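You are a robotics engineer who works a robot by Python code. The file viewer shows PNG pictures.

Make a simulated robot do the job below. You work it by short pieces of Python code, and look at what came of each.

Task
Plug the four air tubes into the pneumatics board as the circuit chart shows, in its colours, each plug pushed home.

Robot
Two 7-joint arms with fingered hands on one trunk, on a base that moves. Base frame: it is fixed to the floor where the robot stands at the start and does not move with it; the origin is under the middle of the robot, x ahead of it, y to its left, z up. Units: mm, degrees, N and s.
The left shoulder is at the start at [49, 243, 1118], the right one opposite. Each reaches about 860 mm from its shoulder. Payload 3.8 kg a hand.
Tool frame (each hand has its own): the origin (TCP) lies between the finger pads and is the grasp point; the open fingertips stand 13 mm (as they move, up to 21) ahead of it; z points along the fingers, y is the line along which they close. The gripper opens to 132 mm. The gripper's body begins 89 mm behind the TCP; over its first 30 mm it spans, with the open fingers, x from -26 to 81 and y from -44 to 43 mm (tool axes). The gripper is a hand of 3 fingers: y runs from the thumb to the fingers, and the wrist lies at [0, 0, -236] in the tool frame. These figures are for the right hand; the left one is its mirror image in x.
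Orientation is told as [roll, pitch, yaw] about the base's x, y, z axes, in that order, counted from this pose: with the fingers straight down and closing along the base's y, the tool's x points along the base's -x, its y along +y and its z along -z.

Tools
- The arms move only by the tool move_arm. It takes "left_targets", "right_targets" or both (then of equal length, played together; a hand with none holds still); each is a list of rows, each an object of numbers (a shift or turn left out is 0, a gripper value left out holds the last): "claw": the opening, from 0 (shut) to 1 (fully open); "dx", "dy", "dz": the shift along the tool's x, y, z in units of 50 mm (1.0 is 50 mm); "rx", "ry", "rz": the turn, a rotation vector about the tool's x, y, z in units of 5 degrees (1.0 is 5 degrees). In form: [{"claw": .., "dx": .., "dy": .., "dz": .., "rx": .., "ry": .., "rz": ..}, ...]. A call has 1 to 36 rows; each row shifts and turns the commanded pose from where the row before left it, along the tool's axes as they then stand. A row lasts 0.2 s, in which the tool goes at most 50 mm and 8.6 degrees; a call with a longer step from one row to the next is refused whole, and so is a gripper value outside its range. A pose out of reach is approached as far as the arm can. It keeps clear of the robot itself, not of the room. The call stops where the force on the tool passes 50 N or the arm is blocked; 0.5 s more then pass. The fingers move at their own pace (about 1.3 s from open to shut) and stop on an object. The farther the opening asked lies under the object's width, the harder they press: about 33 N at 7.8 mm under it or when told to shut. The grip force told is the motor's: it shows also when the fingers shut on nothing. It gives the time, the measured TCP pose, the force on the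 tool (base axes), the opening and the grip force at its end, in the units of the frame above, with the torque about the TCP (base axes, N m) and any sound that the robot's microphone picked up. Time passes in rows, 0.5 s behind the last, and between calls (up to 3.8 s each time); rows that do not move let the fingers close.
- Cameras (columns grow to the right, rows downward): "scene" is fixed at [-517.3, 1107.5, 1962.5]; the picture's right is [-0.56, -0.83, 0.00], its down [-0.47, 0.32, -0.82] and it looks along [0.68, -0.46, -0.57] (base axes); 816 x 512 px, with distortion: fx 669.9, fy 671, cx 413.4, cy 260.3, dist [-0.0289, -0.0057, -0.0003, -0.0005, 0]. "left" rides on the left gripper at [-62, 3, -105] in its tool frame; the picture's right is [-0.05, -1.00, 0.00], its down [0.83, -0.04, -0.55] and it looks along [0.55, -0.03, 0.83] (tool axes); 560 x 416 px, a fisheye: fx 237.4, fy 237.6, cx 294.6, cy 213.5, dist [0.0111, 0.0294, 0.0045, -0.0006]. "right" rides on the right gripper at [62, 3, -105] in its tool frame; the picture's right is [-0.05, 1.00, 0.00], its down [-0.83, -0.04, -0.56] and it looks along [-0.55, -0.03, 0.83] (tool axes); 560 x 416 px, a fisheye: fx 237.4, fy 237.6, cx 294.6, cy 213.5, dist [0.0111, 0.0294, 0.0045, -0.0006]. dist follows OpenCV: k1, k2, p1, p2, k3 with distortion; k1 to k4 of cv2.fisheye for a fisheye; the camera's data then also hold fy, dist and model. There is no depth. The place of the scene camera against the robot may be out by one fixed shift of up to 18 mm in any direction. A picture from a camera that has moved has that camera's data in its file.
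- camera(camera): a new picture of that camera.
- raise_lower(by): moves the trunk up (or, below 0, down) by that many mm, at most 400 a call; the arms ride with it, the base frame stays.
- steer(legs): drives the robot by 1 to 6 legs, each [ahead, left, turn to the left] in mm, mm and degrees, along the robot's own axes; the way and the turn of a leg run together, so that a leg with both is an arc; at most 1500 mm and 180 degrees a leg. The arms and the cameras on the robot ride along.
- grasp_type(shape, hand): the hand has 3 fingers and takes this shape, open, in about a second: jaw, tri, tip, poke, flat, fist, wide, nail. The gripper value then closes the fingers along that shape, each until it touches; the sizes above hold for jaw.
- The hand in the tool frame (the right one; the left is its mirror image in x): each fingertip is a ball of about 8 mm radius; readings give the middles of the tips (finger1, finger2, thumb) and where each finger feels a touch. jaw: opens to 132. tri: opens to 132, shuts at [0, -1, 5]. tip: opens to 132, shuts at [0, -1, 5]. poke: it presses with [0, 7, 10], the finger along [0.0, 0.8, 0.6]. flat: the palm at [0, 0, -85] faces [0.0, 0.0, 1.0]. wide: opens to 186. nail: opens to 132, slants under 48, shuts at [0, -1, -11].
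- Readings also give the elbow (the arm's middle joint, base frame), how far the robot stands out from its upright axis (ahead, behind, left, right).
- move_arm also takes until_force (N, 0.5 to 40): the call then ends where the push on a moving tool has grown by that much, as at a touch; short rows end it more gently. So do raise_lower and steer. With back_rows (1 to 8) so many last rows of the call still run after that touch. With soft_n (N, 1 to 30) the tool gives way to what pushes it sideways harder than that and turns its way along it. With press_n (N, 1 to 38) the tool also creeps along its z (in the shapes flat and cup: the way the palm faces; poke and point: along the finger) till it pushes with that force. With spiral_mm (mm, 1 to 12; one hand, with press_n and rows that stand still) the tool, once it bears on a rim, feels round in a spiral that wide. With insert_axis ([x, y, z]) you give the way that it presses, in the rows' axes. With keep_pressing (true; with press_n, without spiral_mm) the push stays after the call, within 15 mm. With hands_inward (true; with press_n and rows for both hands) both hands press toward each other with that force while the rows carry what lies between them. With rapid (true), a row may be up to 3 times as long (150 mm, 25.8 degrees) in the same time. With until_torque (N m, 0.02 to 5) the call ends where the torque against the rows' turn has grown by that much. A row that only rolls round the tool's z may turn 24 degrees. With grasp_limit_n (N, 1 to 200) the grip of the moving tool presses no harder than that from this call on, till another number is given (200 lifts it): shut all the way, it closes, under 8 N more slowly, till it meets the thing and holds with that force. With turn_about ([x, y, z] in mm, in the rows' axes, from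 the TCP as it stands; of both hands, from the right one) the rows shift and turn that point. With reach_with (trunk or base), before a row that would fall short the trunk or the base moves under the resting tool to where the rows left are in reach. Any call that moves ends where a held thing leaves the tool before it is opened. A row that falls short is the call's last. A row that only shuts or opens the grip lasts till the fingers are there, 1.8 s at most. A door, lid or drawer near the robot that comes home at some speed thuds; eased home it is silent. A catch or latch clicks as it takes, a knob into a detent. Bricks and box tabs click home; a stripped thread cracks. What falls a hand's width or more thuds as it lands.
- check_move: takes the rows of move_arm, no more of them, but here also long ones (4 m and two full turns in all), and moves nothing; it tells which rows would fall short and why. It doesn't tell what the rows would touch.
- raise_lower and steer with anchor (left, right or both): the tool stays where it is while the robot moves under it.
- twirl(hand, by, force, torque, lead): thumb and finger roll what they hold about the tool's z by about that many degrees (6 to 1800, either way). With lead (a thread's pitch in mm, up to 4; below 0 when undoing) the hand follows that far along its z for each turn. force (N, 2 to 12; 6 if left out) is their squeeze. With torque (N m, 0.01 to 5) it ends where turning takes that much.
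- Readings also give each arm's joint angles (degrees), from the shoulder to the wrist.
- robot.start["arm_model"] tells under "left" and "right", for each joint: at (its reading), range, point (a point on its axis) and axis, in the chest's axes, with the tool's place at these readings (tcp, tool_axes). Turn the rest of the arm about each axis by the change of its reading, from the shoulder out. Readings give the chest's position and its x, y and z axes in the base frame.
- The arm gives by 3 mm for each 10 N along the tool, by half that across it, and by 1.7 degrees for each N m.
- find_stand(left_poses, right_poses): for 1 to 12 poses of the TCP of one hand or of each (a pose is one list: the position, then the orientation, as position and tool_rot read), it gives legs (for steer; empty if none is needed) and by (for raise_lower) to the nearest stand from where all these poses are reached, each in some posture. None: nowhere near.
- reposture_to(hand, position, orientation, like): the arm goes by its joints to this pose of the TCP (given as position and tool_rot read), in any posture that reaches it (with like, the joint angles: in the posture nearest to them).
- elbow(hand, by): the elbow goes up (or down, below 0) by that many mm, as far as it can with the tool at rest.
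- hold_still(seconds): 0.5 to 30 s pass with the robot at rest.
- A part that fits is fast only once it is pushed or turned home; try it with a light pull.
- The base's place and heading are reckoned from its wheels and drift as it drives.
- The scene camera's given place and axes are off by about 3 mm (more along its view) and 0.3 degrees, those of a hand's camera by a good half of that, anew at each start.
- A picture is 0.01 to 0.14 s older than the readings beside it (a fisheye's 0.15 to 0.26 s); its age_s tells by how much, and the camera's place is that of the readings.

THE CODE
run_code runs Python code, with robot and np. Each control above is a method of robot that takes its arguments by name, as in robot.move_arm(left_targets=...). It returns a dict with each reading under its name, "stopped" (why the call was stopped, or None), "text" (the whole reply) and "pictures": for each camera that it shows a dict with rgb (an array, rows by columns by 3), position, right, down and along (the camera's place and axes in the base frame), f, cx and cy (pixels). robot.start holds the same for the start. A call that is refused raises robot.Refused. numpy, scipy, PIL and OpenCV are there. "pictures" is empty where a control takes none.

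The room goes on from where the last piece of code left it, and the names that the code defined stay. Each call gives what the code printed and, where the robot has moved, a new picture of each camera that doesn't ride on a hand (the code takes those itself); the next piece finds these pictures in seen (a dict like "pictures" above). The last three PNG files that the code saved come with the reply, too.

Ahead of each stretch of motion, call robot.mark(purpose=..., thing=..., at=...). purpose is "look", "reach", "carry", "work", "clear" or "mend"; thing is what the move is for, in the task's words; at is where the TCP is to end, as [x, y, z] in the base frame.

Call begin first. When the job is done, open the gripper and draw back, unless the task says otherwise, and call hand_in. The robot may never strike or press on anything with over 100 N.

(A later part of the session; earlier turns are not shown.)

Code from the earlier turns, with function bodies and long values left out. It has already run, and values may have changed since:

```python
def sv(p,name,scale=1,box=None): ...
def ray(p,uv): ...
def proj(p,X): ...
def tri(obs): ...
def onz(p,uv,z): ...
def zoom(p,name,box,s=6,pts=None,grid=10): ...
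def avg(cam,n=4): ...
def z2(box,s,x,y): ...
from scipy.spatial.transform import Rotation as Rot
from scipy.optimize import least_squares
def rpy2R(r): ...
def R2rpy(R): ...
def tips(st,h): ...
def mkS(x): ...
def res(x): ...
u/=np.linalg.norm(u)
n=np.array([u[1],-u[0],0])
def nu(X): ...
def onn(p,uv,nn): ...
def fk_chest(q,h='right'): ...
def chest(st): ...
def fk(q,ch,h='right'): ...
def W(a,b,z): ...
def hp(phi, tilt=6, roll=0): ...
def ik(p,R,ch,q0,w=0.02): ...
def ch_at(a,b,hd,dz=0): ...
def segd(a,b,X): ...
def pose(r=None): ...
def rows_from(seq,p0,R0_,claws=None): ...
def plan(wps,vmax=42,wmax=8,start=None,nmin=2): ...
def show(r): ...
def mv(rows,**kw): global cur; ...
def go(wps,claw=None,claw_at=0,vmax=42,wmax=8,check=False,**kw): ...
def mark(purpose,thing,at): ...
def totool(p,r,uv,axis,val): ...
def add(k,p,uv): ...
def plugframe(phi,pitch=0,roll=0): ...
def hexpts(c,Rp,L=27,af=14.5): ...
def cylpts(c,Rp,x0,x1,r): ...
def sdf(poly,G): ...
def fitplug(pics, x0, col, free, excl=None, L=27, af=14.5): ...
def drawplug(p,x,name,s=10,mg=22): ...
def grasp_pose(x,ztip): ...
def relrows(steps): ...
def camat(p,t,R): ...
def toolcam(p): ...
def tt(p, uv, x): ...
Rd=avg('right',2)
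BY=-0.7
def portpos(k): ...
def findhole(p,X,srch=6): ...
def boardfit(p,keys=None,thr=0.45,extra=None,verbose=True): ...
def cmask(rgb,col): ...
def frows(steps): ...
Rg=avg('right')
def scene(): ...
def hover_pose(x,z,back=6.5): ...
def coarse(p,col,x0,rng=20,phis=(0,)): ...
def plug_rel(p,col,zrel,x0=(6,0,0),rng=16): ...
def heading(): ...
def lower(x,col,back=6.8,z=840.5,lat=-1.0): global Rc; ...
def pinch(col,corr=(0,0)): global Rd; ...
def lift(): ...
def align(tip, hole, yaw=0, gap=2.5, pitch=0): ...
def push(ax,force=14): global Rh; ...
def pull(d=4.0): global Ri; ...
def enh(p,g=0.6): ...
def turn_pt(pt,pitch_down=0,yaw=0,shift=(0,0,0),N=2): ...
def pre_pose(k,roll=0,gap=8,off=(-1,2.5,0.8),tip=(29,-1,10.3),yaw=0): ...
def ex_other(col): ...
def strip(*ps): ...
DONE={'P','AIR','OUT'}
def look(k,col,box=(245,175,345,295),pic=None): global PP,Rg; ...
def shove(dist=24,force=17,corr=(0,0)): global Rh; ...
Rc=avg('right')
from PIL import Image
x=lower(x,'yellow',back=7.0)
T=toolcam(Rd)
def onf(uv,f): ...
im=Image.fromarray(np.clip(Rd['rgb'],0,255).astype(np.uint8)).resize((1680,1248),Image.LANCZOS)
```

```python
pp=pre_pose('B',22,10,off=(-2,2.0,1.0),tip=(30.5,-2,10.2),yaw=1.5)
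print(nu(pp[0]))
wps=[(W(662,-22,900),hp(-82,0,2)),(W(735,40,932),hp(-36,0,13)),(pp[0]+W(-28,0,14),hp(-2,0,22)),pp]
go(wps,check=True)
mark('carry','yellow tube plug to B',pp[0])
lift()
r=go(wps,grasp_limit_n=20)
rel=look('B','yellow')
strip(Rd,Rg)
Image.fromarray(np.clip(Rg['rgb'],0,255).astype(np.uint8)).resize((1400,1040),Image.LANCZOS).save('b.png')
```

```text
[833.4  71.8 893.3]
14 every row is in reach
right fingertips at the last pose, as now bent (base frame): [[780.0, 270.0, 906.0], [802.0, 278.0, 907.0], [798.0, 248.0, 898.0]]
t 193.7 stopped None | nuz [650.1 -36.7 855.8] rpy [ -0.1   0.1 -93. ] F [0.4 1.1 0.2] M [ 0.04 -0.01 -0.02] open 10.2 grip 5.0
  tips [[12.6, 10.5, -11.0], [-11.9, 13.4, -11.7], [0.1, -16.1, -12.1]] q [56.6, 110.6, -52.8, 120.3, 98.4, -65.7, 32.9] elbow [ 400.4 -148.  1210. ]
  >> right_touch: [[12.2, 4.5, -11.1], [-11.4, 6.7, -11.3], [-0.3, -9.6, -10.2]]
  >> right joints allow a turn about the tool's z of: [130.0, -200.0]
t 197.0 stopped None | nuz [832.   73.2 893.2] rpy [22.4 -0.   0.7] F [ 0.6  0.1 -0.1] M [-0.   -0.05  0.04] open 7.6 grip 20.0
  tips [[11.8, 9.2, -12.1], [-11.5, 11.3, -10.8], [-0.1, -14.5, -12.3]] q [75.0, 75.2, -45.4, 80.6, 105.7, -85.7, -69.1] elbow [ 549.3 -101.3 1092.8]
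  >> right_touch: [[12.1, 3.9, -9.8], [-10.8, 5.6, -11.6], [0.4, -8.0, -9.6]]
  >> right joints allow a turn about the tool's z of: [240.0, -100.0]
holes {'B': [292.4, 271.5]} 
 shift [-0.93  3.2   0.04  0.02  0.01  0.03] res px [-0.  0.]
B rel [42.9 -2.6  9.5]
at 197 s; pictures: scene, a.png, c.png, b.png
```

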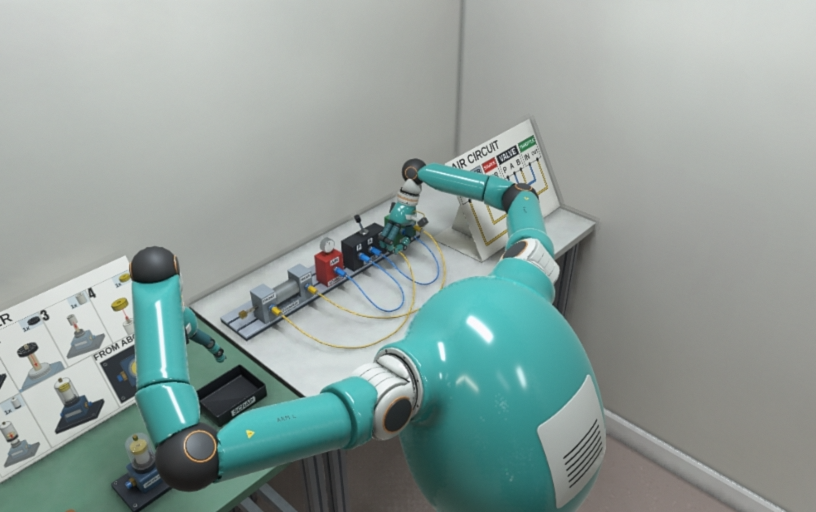

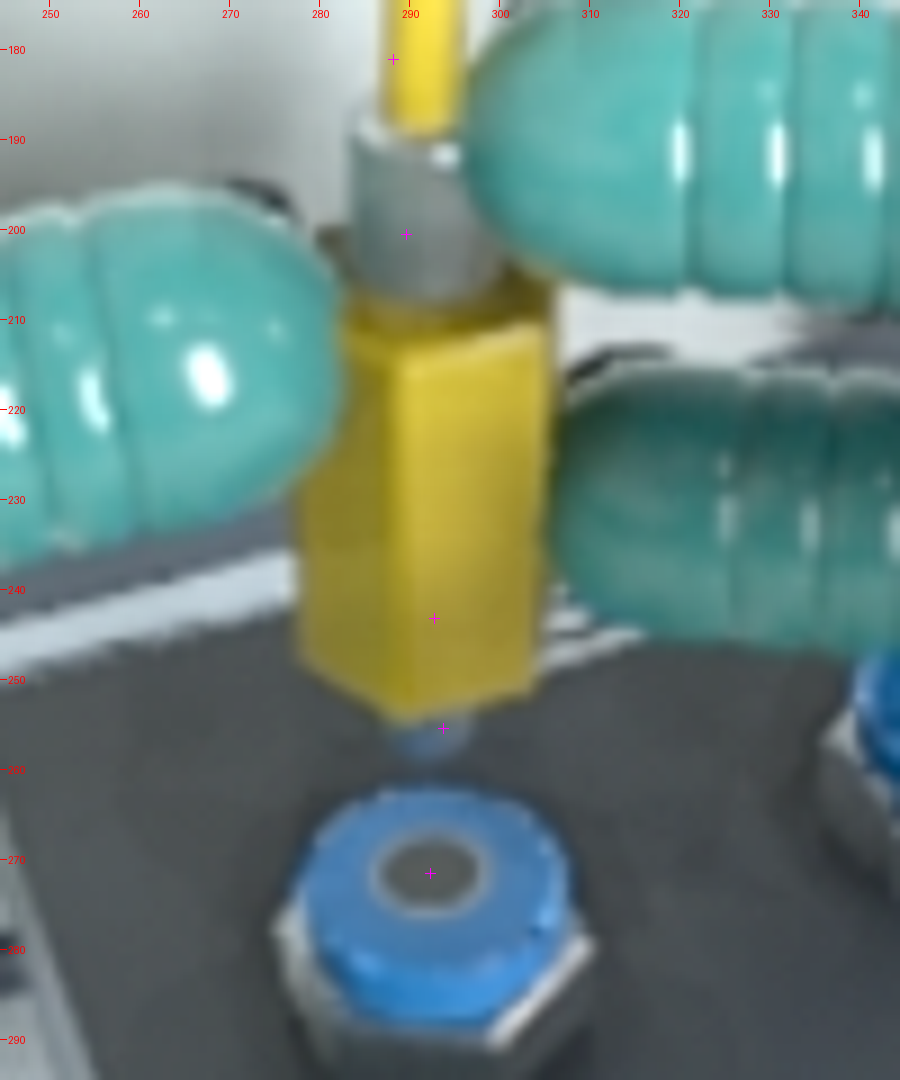

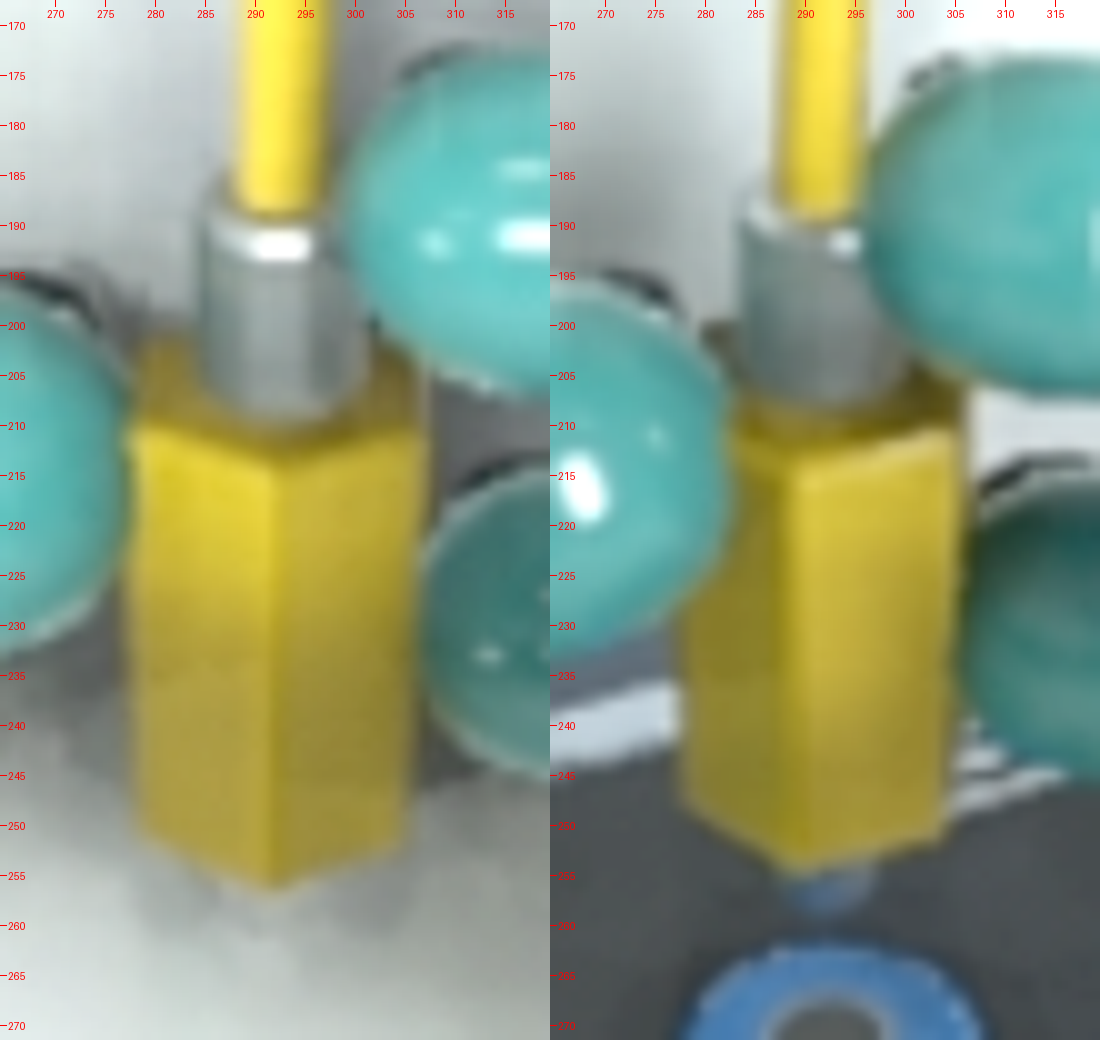

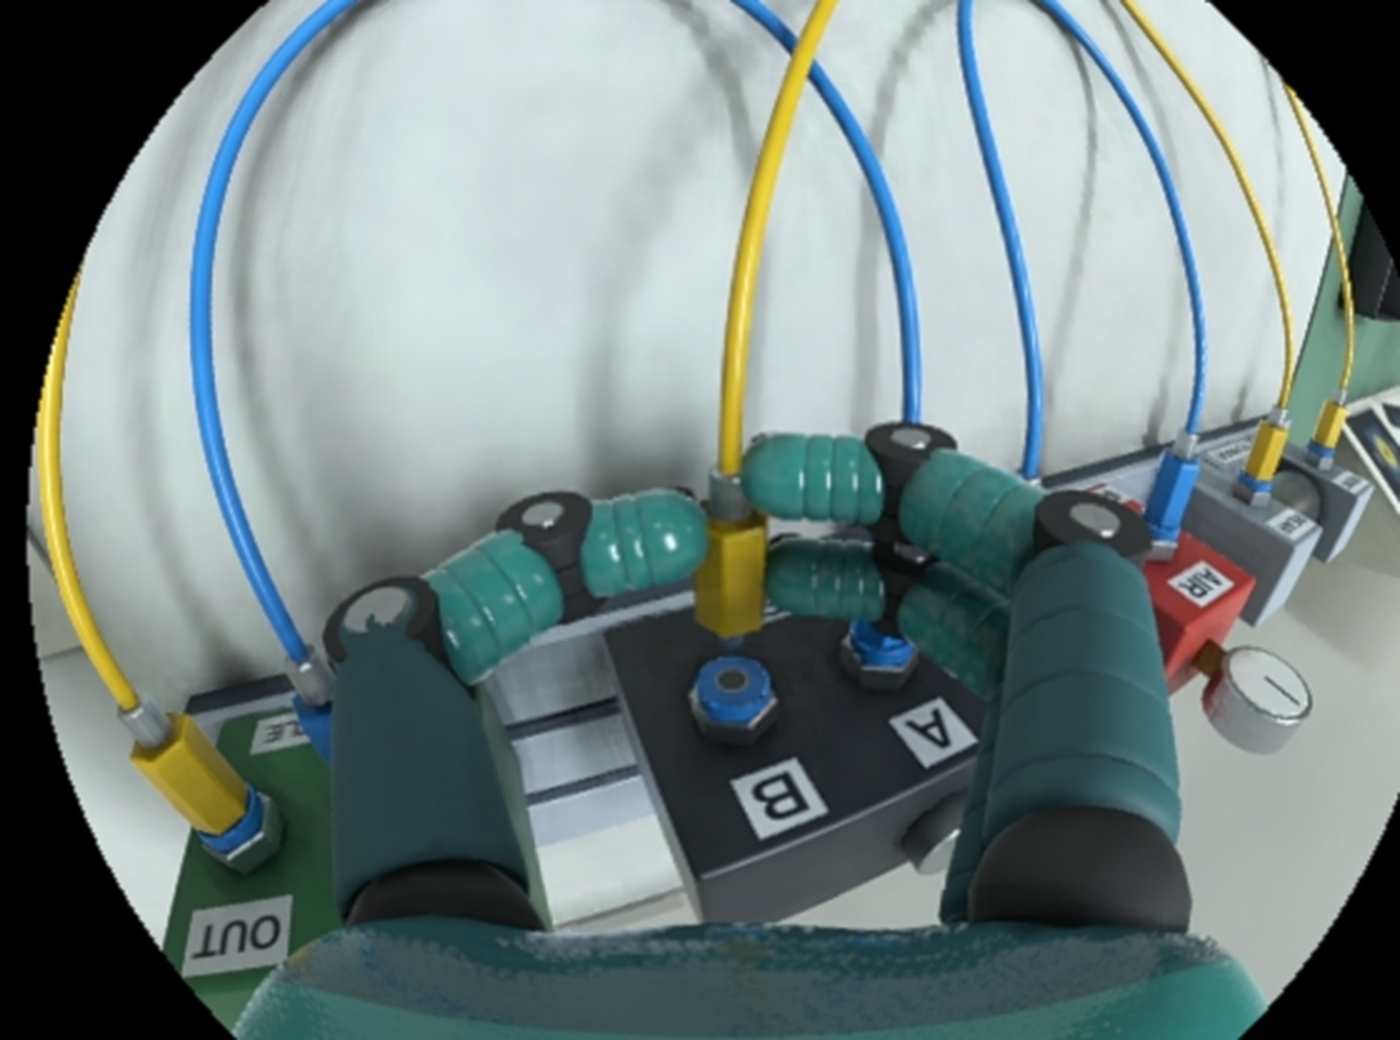

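```python
t,R=pose(); C=camat(Rg,t,R); fB=plugframe(BY)[:,0]
obs={}
for k,col,guess in (('OUT','yellow',(77,310)),('AIR','blue',(469,196)),('REAR','yellow',(507,181)),('FRONT','yellow',(532,170))):
    c0=portpos(k)-fB*12.6; print(k,proj(C,c0).round(1))
    m=cmask(Rg['rgb'],col)
    c1=onz(C,guess,901)
    x,e=fitplug([C],tuple(list(np.array([c1@n,c1@u]))+[901,BY]),col,[0,1,5],L=24.3,af=14.5)
    obs[k]=(proj(C,W(*x[:3])),c0); print('  fit',x[:6].round(1),round(e,3),obs[k][0].round(1))
obs['B']=(np.array([292.4,271.5]),portpos('B'))
def res(y):
    Q=Rot.from_rotvec(np.radians(y[3:6])).as_matrix(); o=[]
    for k,(uv,X) in obs.items():
        Xn=portpos('B')+Q@(X-portpos('B'))+W(*y[:3]); o+=list((proj(C,Xn)-uv)/(0.3 if k=='B' else 0.7))
    return np.r_[o,y[:3]/4,y[3:]/0.5]
o=least_squares(res,np.zeros(6)); print(o.x.round(2),o.fun.round(1))
H=portpos('B')+W(*o.x[:3]); print('B rel',(R.T@(H-t)*[-1,1,-1]).round(1))
```

```text
OUT [ 77.5 311.1]
  fit [ 8.606e+02 -6.170e+01  9.010e+02 -7.000e-01  0.000e+00  7.700e+00] 0.115 [ 76.  309.8]
AIR [464.2 197.3]
  fit [ 8.706e+02  2.474e+02  9.010e+02 -7.000e-01  0.000e+00 -4.600e+00] 0.18 [467.1 200.1]
REAR [503.6 181.5]
  fit [ 8.663e+02  3.497e+02  9.010e+02 -7.000e-01  0.000e+00  1.530e+01] 0.116 [506.7 179.9]
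FRONT [529.8 170.6]
  fit [ 8.666e+02  4.663e+02  9.010e+02 -7.000e-01  0.000e+00  7.730e+01] 0.136 [532.  168.9]
[-2.9   2.58  1.99 -0.06  0.25 -0.33] [ 0.8 -0.9  1.3 -6.  -0.7  1.4 -0.5  2.4 -0.3  1.3 -0.7  0.6  0.5 -0.1
  0.5 -0.7]
B rel [41.  -2.5 11.6]
at 197 s; pictures: none, as the robot has not moved
```

```python
p,R=pose()
mark('work','yellow tube plug into B',p+plugframe(BY)[:,0]*23)
print(align((31.3,-1.9,9.0),(41.6,-2.5,10.9),yaw=1.4,gap=3,pitch=-1.5))
rel=look('B','yellow')
strip(Rd,Rg)
```

```text
t 197.7 stopped None | nuz [839.7  71.5 893.9] rpy [22.1 -1.9  1.8] F [-0.   0.8  0. ] M [-0.    0.04 -0.01] open 7.6 grip 20.3
  tips [[11.8, 9.2, -12.1], [-11.5, 11.3, -10.8], [-0.1, -14.5, -12.3]] q [75.0, 74.8, -45.1, 79.8, 104.7, -84.9, -71.1] elbow [ 550.8  -97.9 1094.1]
  >> right_touch: [[11.9, 3.5, -10.6], [-10.8, 6.0, -11.2], [-0.2, -7.5, -9.9]]
  >> right joints allow a turn about the tool's z of: [250.0, -100.0]
[-0.99873177 -0.04752287  0.01662616]
holes {'B': [293.4, 261.7]} 
 shift [-0.3   3.58  1.04  0.03  0.    0.03] res px [-0.  0.]
B rel [36.  -1.6  8.2]
at 198 s; pictures: scene, a.png, c.png
```

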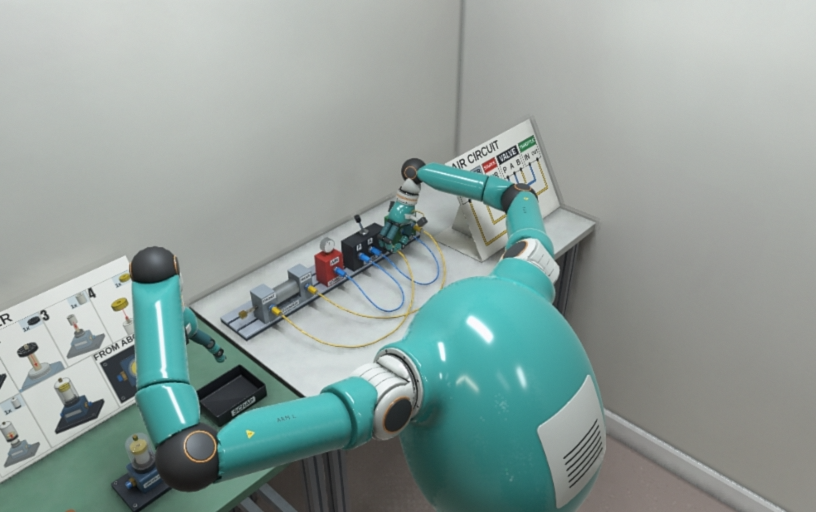

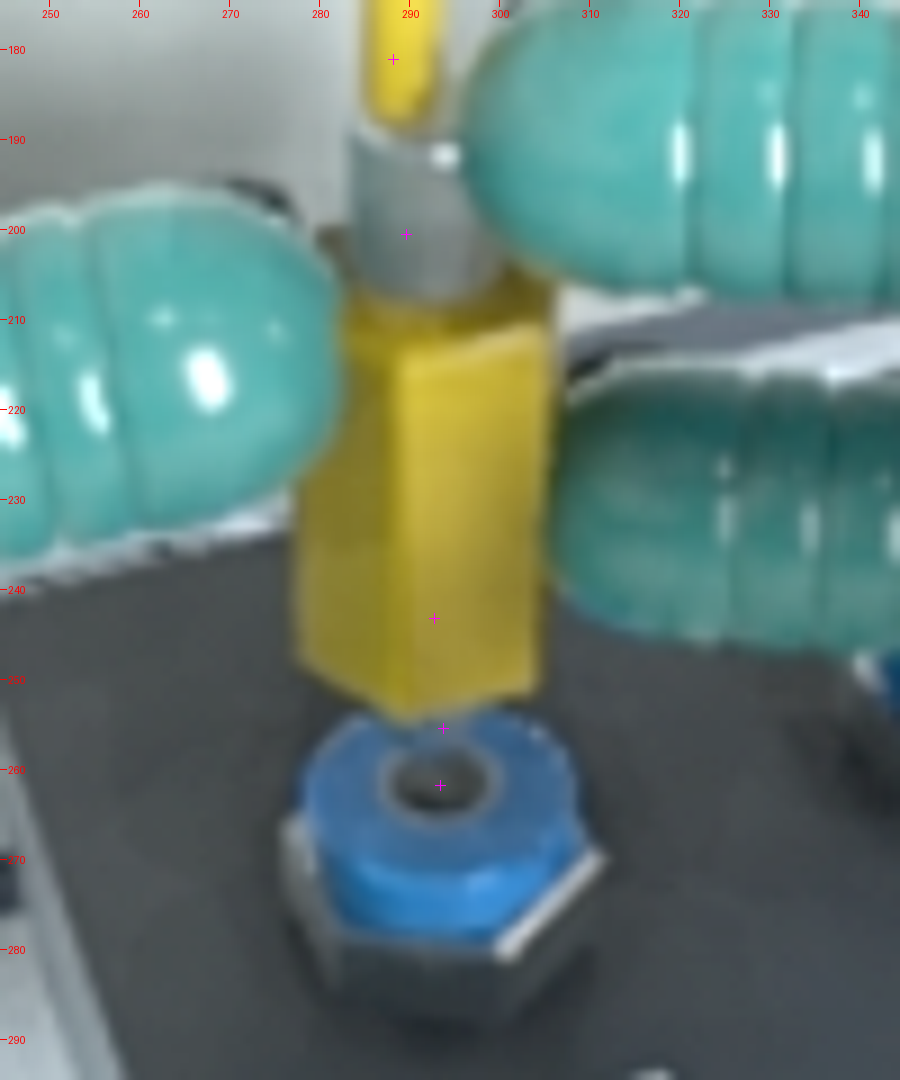

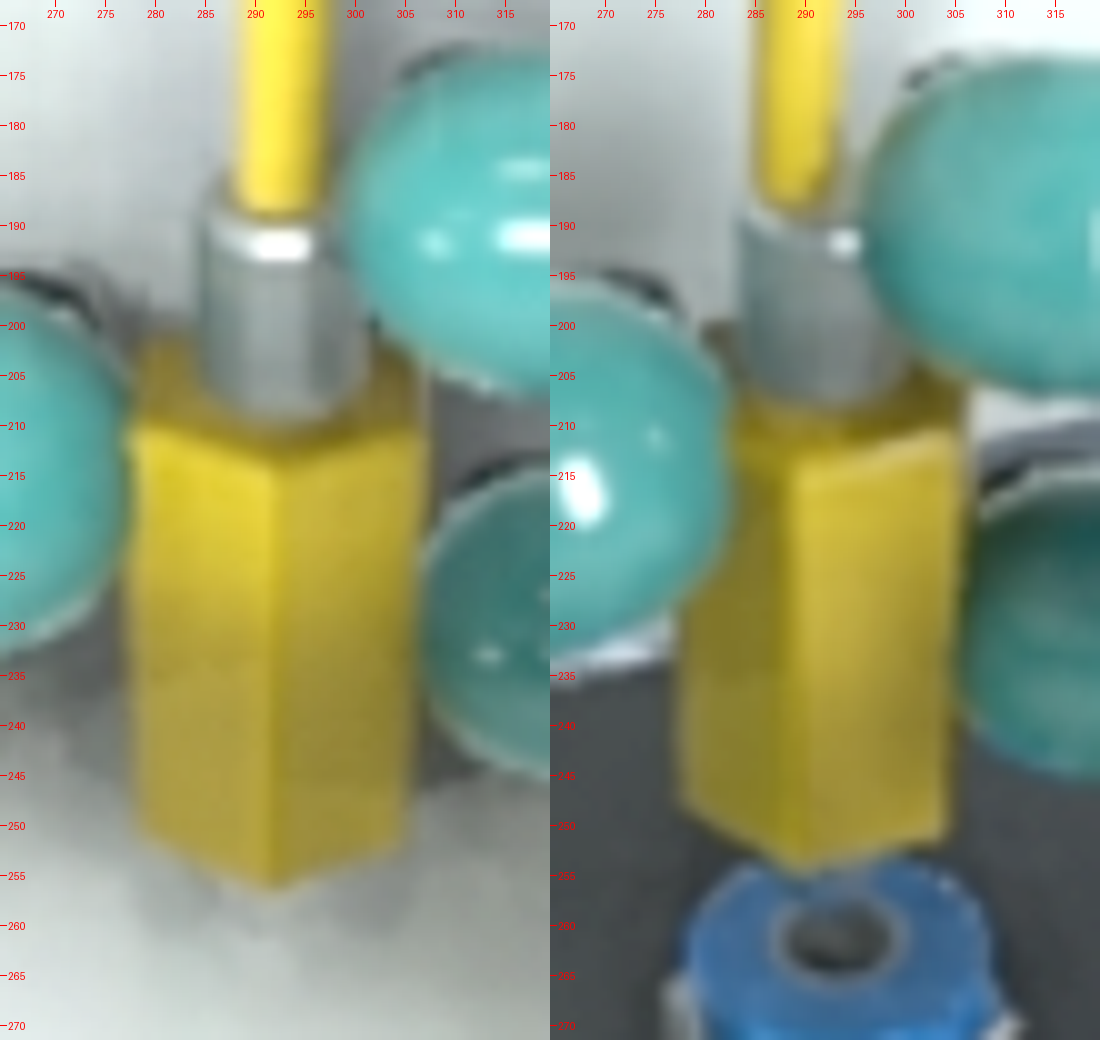

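```python
r=shove(26,17,(0.5,0))
if 'snap' in r['text']:
    r2=pull(4.0)
```

```text
t 201.8 stopped stopped in row 18 (right hand): the force on the tool changed by as much as was asked; the commanded pose now lies on the row's line, as far along as the tool got | nuz [854.5  71.4 893.2] rpy [22.1 -1.9  1.9] F [-6.1  0.4  2.6] M [-0.01 -0.06 -0.06] open 7.1 grip 20.2
  tips [[11.8, 9.2, -12.1], [-11.5, 11.3, -10.8], [-0.6, -12.6, -12.8]] q [77.0, 72.2, -45.4, 75.4, 103.6, -86.4, -72.7] elbow [ 559.7  -88.1 1089.7]
  >> right_touch: [[11.8, 4.5, -10.5], [-11.2, 7.2, -10.4], [-0.3, -7.0, -10.9]]
  >> right joints allow a turn about the tool's z of: [250.0, -100.0]
  >> heard: snap
  >> stopped in row 18 (right hand): the force on the tool changed by as much as was asked; the commanded pose now lies on the row's line, as far along as the tool got
t 203.1 stopped None | nuz [852.3  70.5 894. ] rpy [22.1 -2.   1.3] F [ 3.3 -0.3  1.4] M [0.   0.01 0.01] open 7.1 grip 20.4
  tips [[11.8, 9.2, -12.1], [-11.5, 11.3, -10.8], [-0.6, -12.6, -12.8]] q [76.6, 72.7, -45.2, 76.3, 103.7, -86.0, -71.9] elbow [ 557.5  -90.9 1090.9]
  >> right_mean force: [3.65, 1.06, 1.76]
  >> right_touch: [[12.3, 4.0, -11.4], [-11.5, 6.7, -9.9], [-0.1, -6.5, -11.5]]
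  >> right joints allow a turn about the tool's z of: [250.0, -100.0]
at 203 s; pictures: scene, b.png, c.png
```

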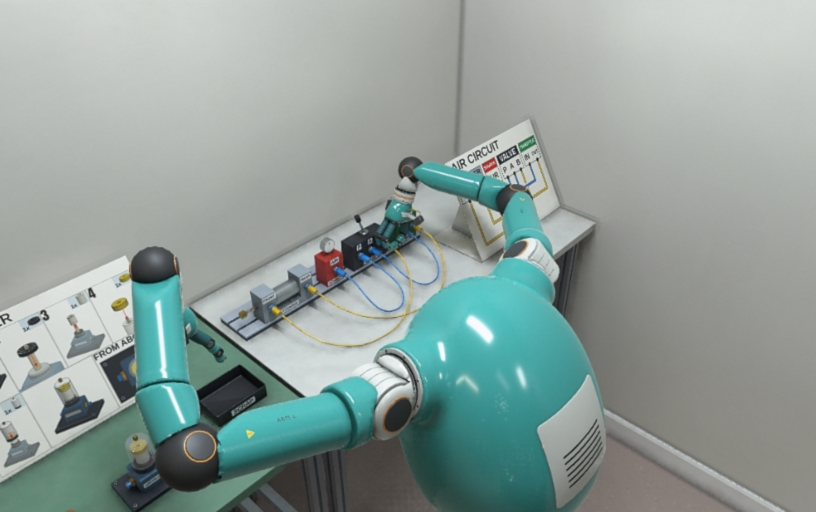

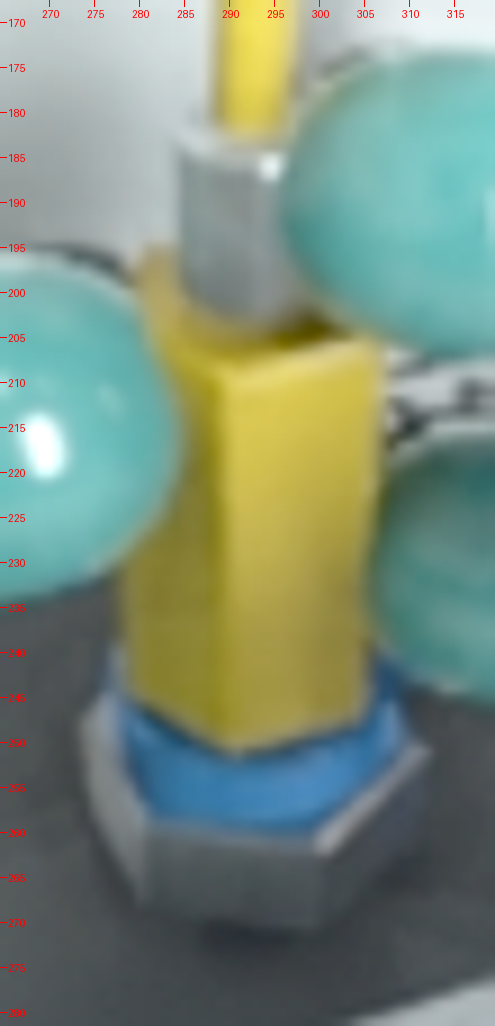

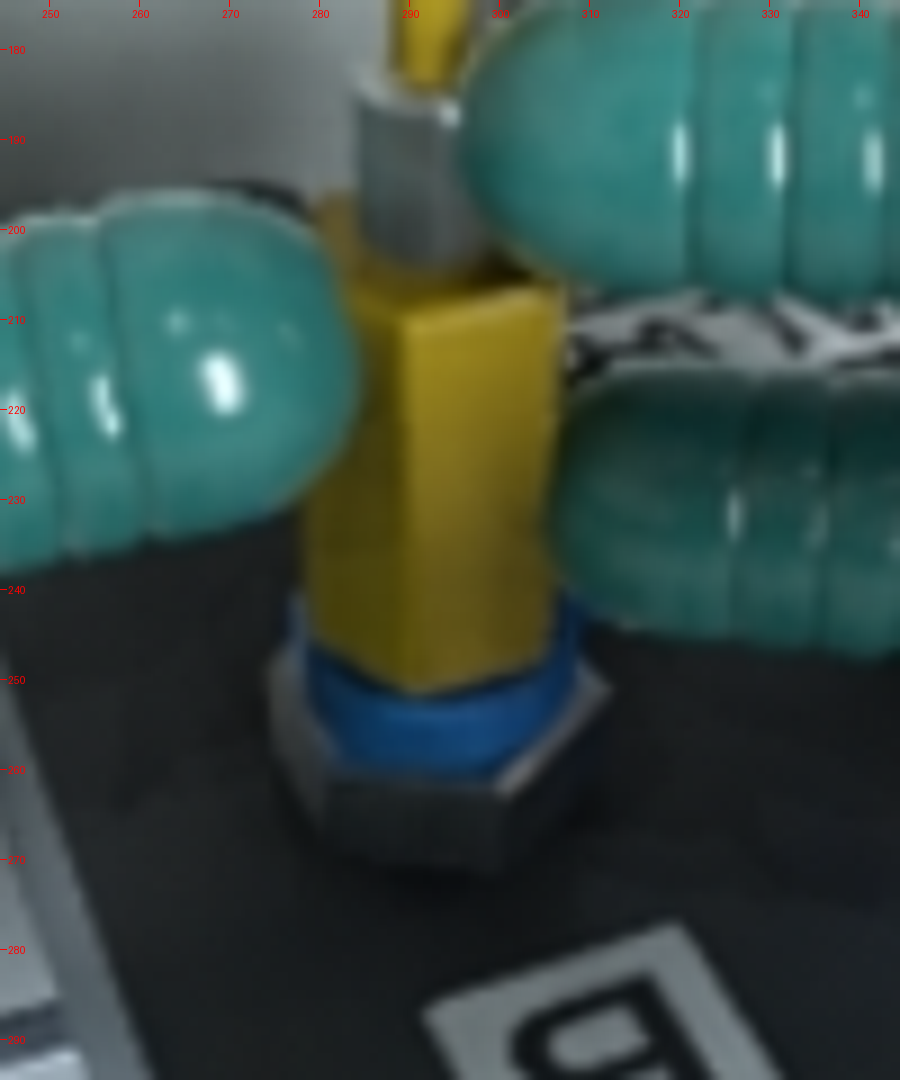

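```python
DONE.add('B')
p,R=pose()
end=(W(755,62,1000),hp(0,0,0))
wps=[(p+W(-7,0,0)-R[:,2]*22,R),(W(815,58,955),hp(0,0,12)),end]
seq,rows=plan(wps,30,8); print(len(rows),[nu(s[0]) for s in seq]); print(robot.check_move(right_targets=rows)['text'])
mark('clear','yellow tube plug in B',end[0])
mv([dict(claw=0.18)],grasp_limit_n=200)
seq,rows=plan(wps,30,8)
k=[i for i,s in enumerate(seq) if s[0][2]>945][0]
rows[min(k+1,len(rows)-1)]['claw']=1.0
r=mv(rows+[{}]*2)
Rf=avg('right',8)
Image.fromarray(np.clip(Rf['rgb'],0,255).astype(np.uint8)).resize((1680,1248),Image.LANCZOS).save('b.png')
S=scene(); zoom(S,'a.png',(210,110,610,370),4)
```

```text
6 [array([848.3,  64.7, 906.1]), array([834.2,  59.6, 931.9]), array([814.6,  58. , 955.5]), array([792.5,  58.5, 975.5]), array([767.3,  60.4, 993.1]), array([ 755.,   62., 1000.])]
every row is in reach
right fingertips at the last pose, as now bent (base frame): [[704.0, 246.0, 1011.0], [727.0, 254.0, 1010.0], [721.0, 227.0, 1012.0]]
t 204.2 stopped None | nuz [851.2  71.1 893.3] rpy [22.2 -1.8  1.4] F [ 0.4 -0.2 -0.2] M [0.01 0.01 0.  ] open 24.4 grip 0.0
  tips [[12.7, 19.5, -11.1], [-11.9, 19.9, -11.5], [-0.2, -21.8, -11.9]] q [76.4, 72.8, -45.2, 76.5, 103.7, -86.0, -71.8] elbow [ 557.5  -90.9 1090.9]
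  >> right_mean force: [1.46, 0.26, 0.84]
  >> right joints allow a turn about the tool's z of: [250.0, -100.0]
t 206.1 stopped None | nuz [754.3  62.1 999.6] rpy [-0.1 -0.2  0.1] F [-0.4 -0.7 -0.7] M [-0.   -0.01 -0.03] open 130.3 grip 0.0
  tips [[12.6, 74.2, 5.4], [-11.5, 74.0, 5.0], [-0.2, -75.3, 3.8]] q [85.3, 84.5, -45.5, 104.5, 98.8, -102.7, -47.4] elbow [ 524.4 -109.5 1165.2]
  >> right_mean force: [-0.33, -0.27, -0.14]
  >> right joints allow a turn about the tool's z of: [220.0, -120.0]
at 206 s; pictures: scene, b.png, a.png
```

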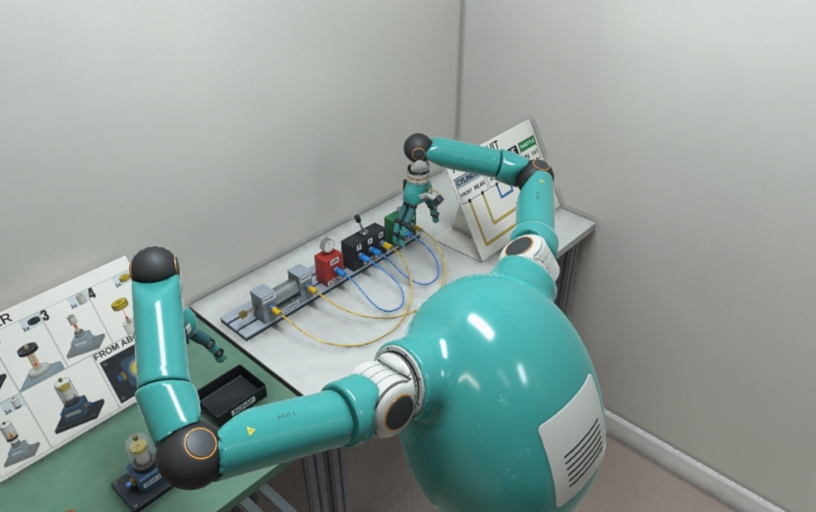

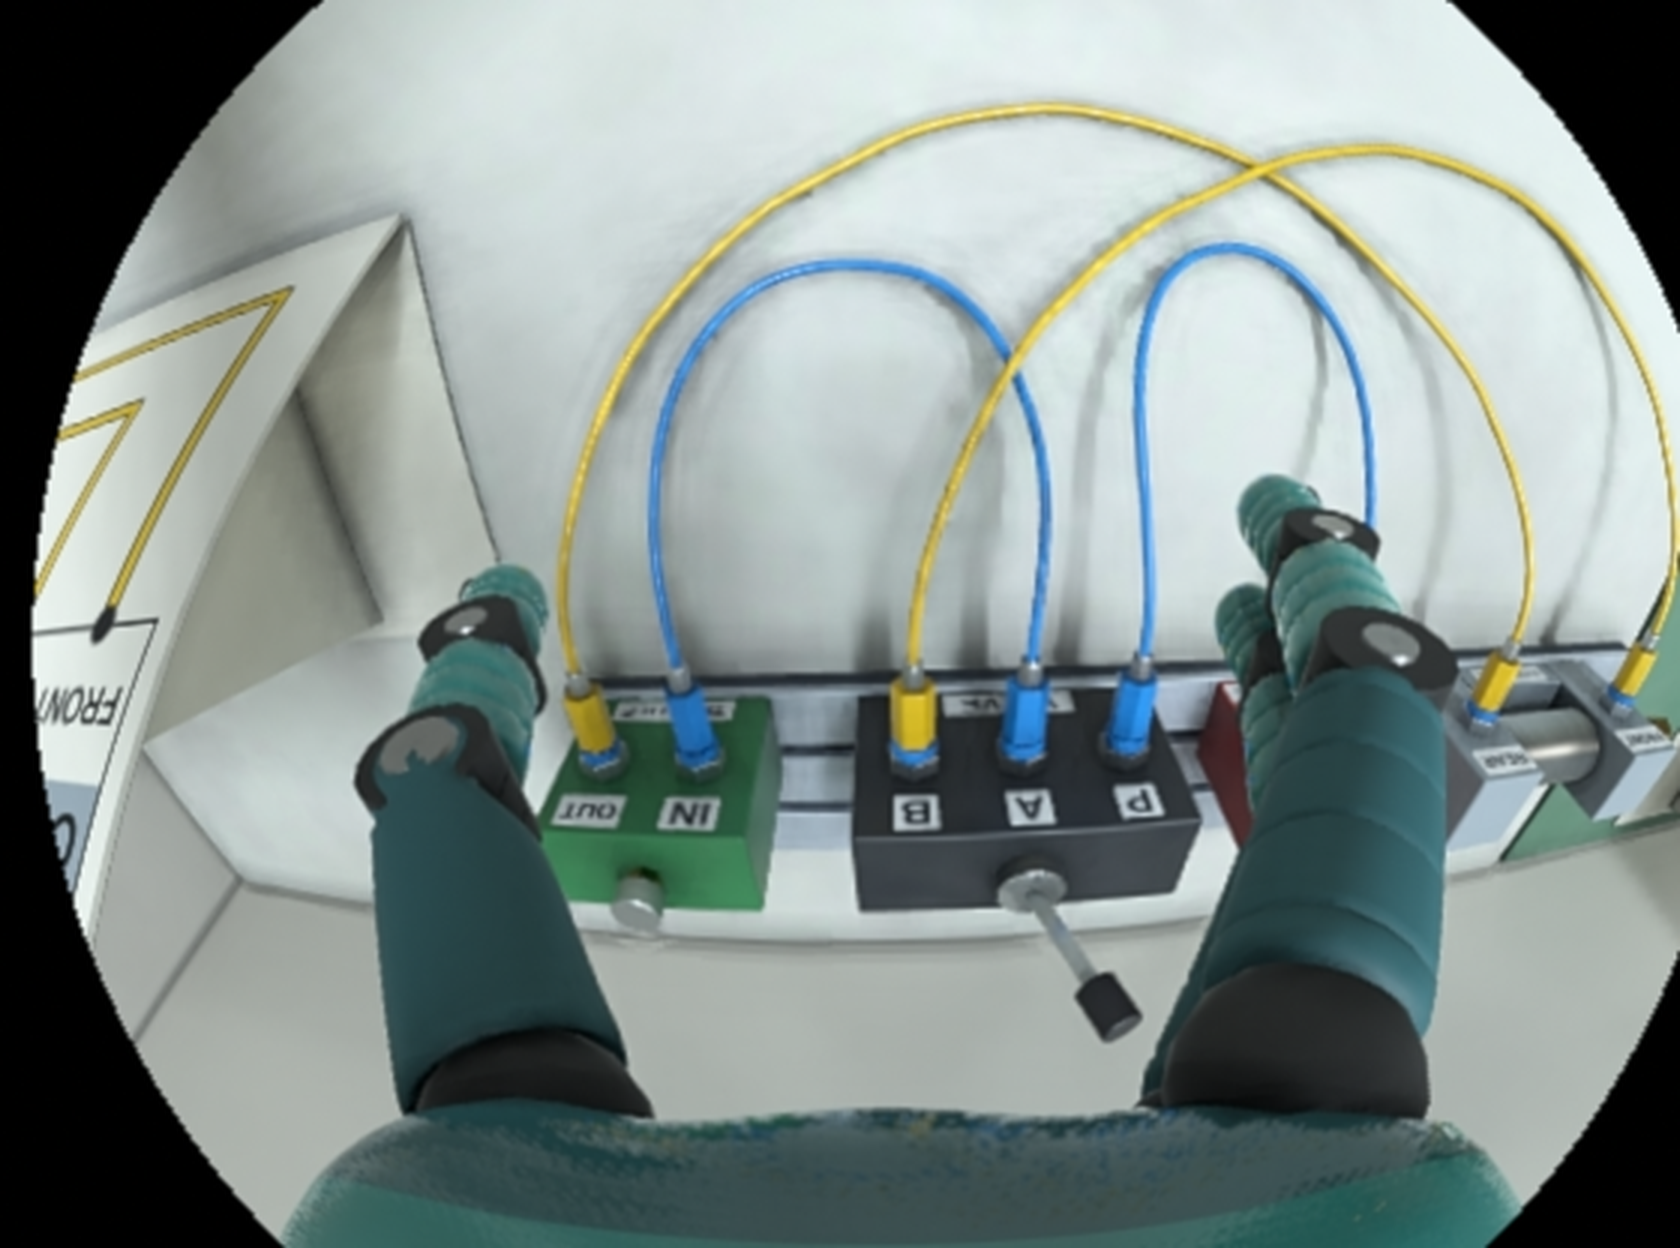

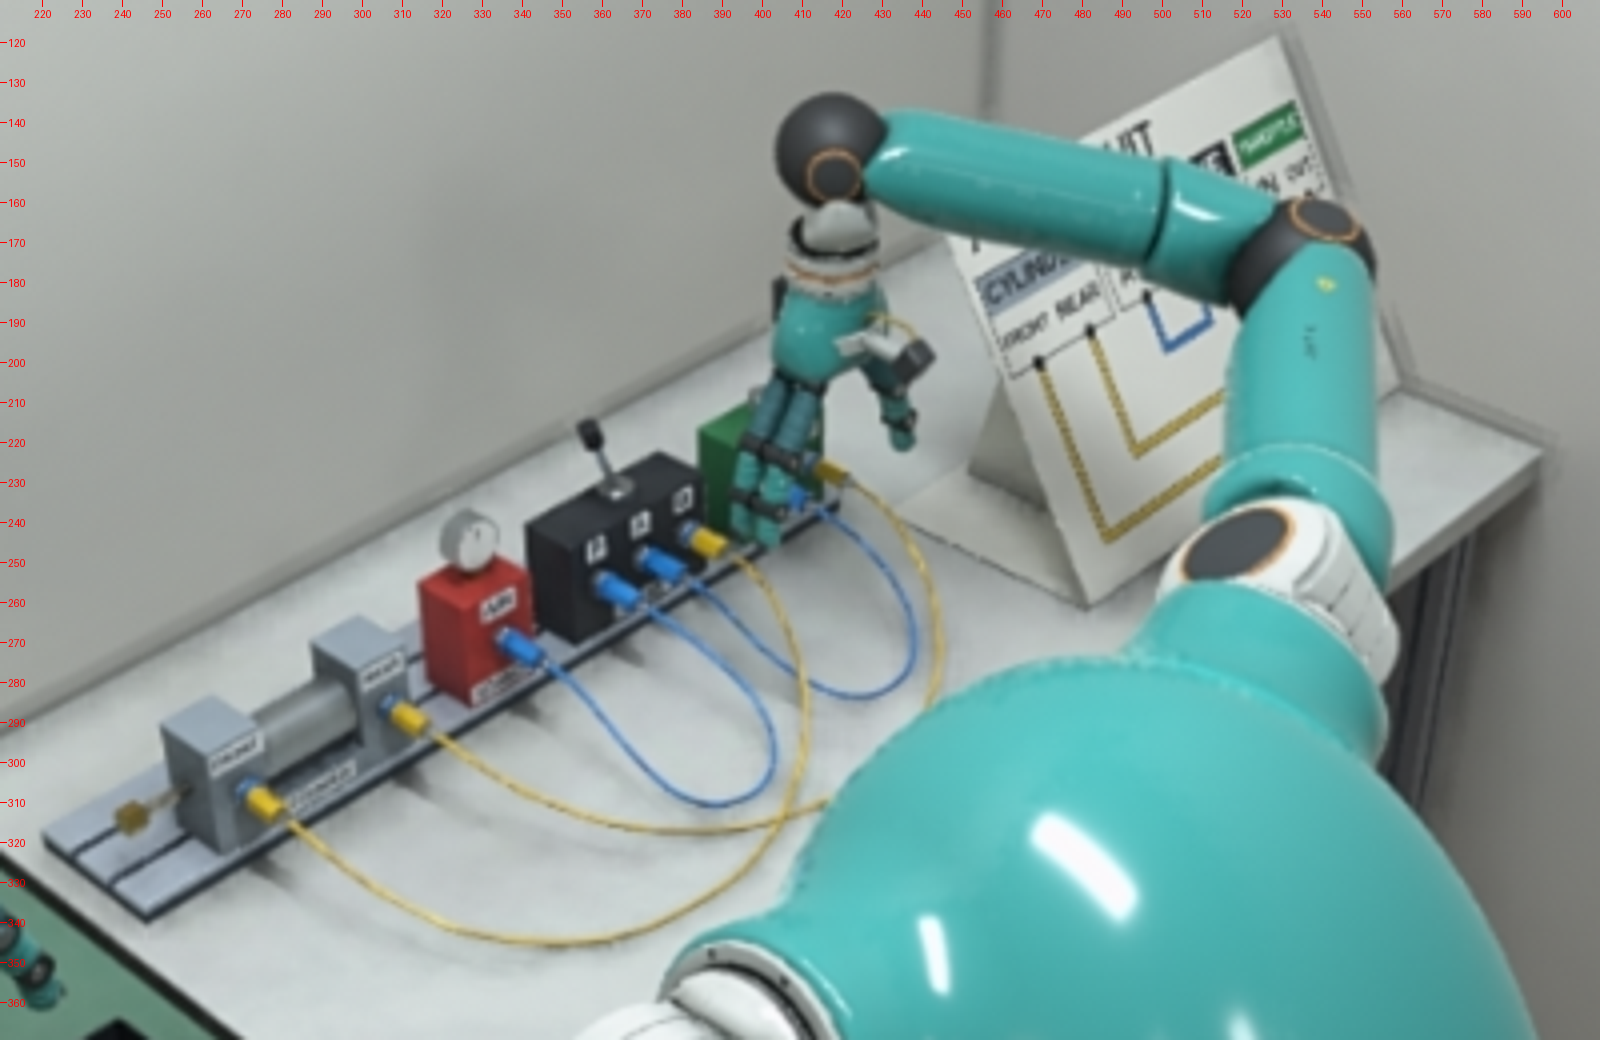

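```python
zoom(enh(Rf,0.8),'a.png',(175,210,395,285),8)
s0=robot.start['pictures']['scene']
im=Image.new('RGB',(1600,1300))
im.paste(zoom(s0,None,(200,110,600,270),4),(0,0)); im.paste(zoom(S,None,(200,110,600,270),4),(0,650)); im.save('b.png')
im=Image.new('RGB',(1632,512)); im.paste(Image.fromarray(np.clip(s0['rgb'],0,255).astype(np.uint8)),(0,0)); im.paste(Image.fromarray(np.clip(S['rgb'],0,255).astype(np.uint8)),(816,0)); im.save('c.png')
```

```text
at 206 s; pictures: a.png, b.png, c.png
```

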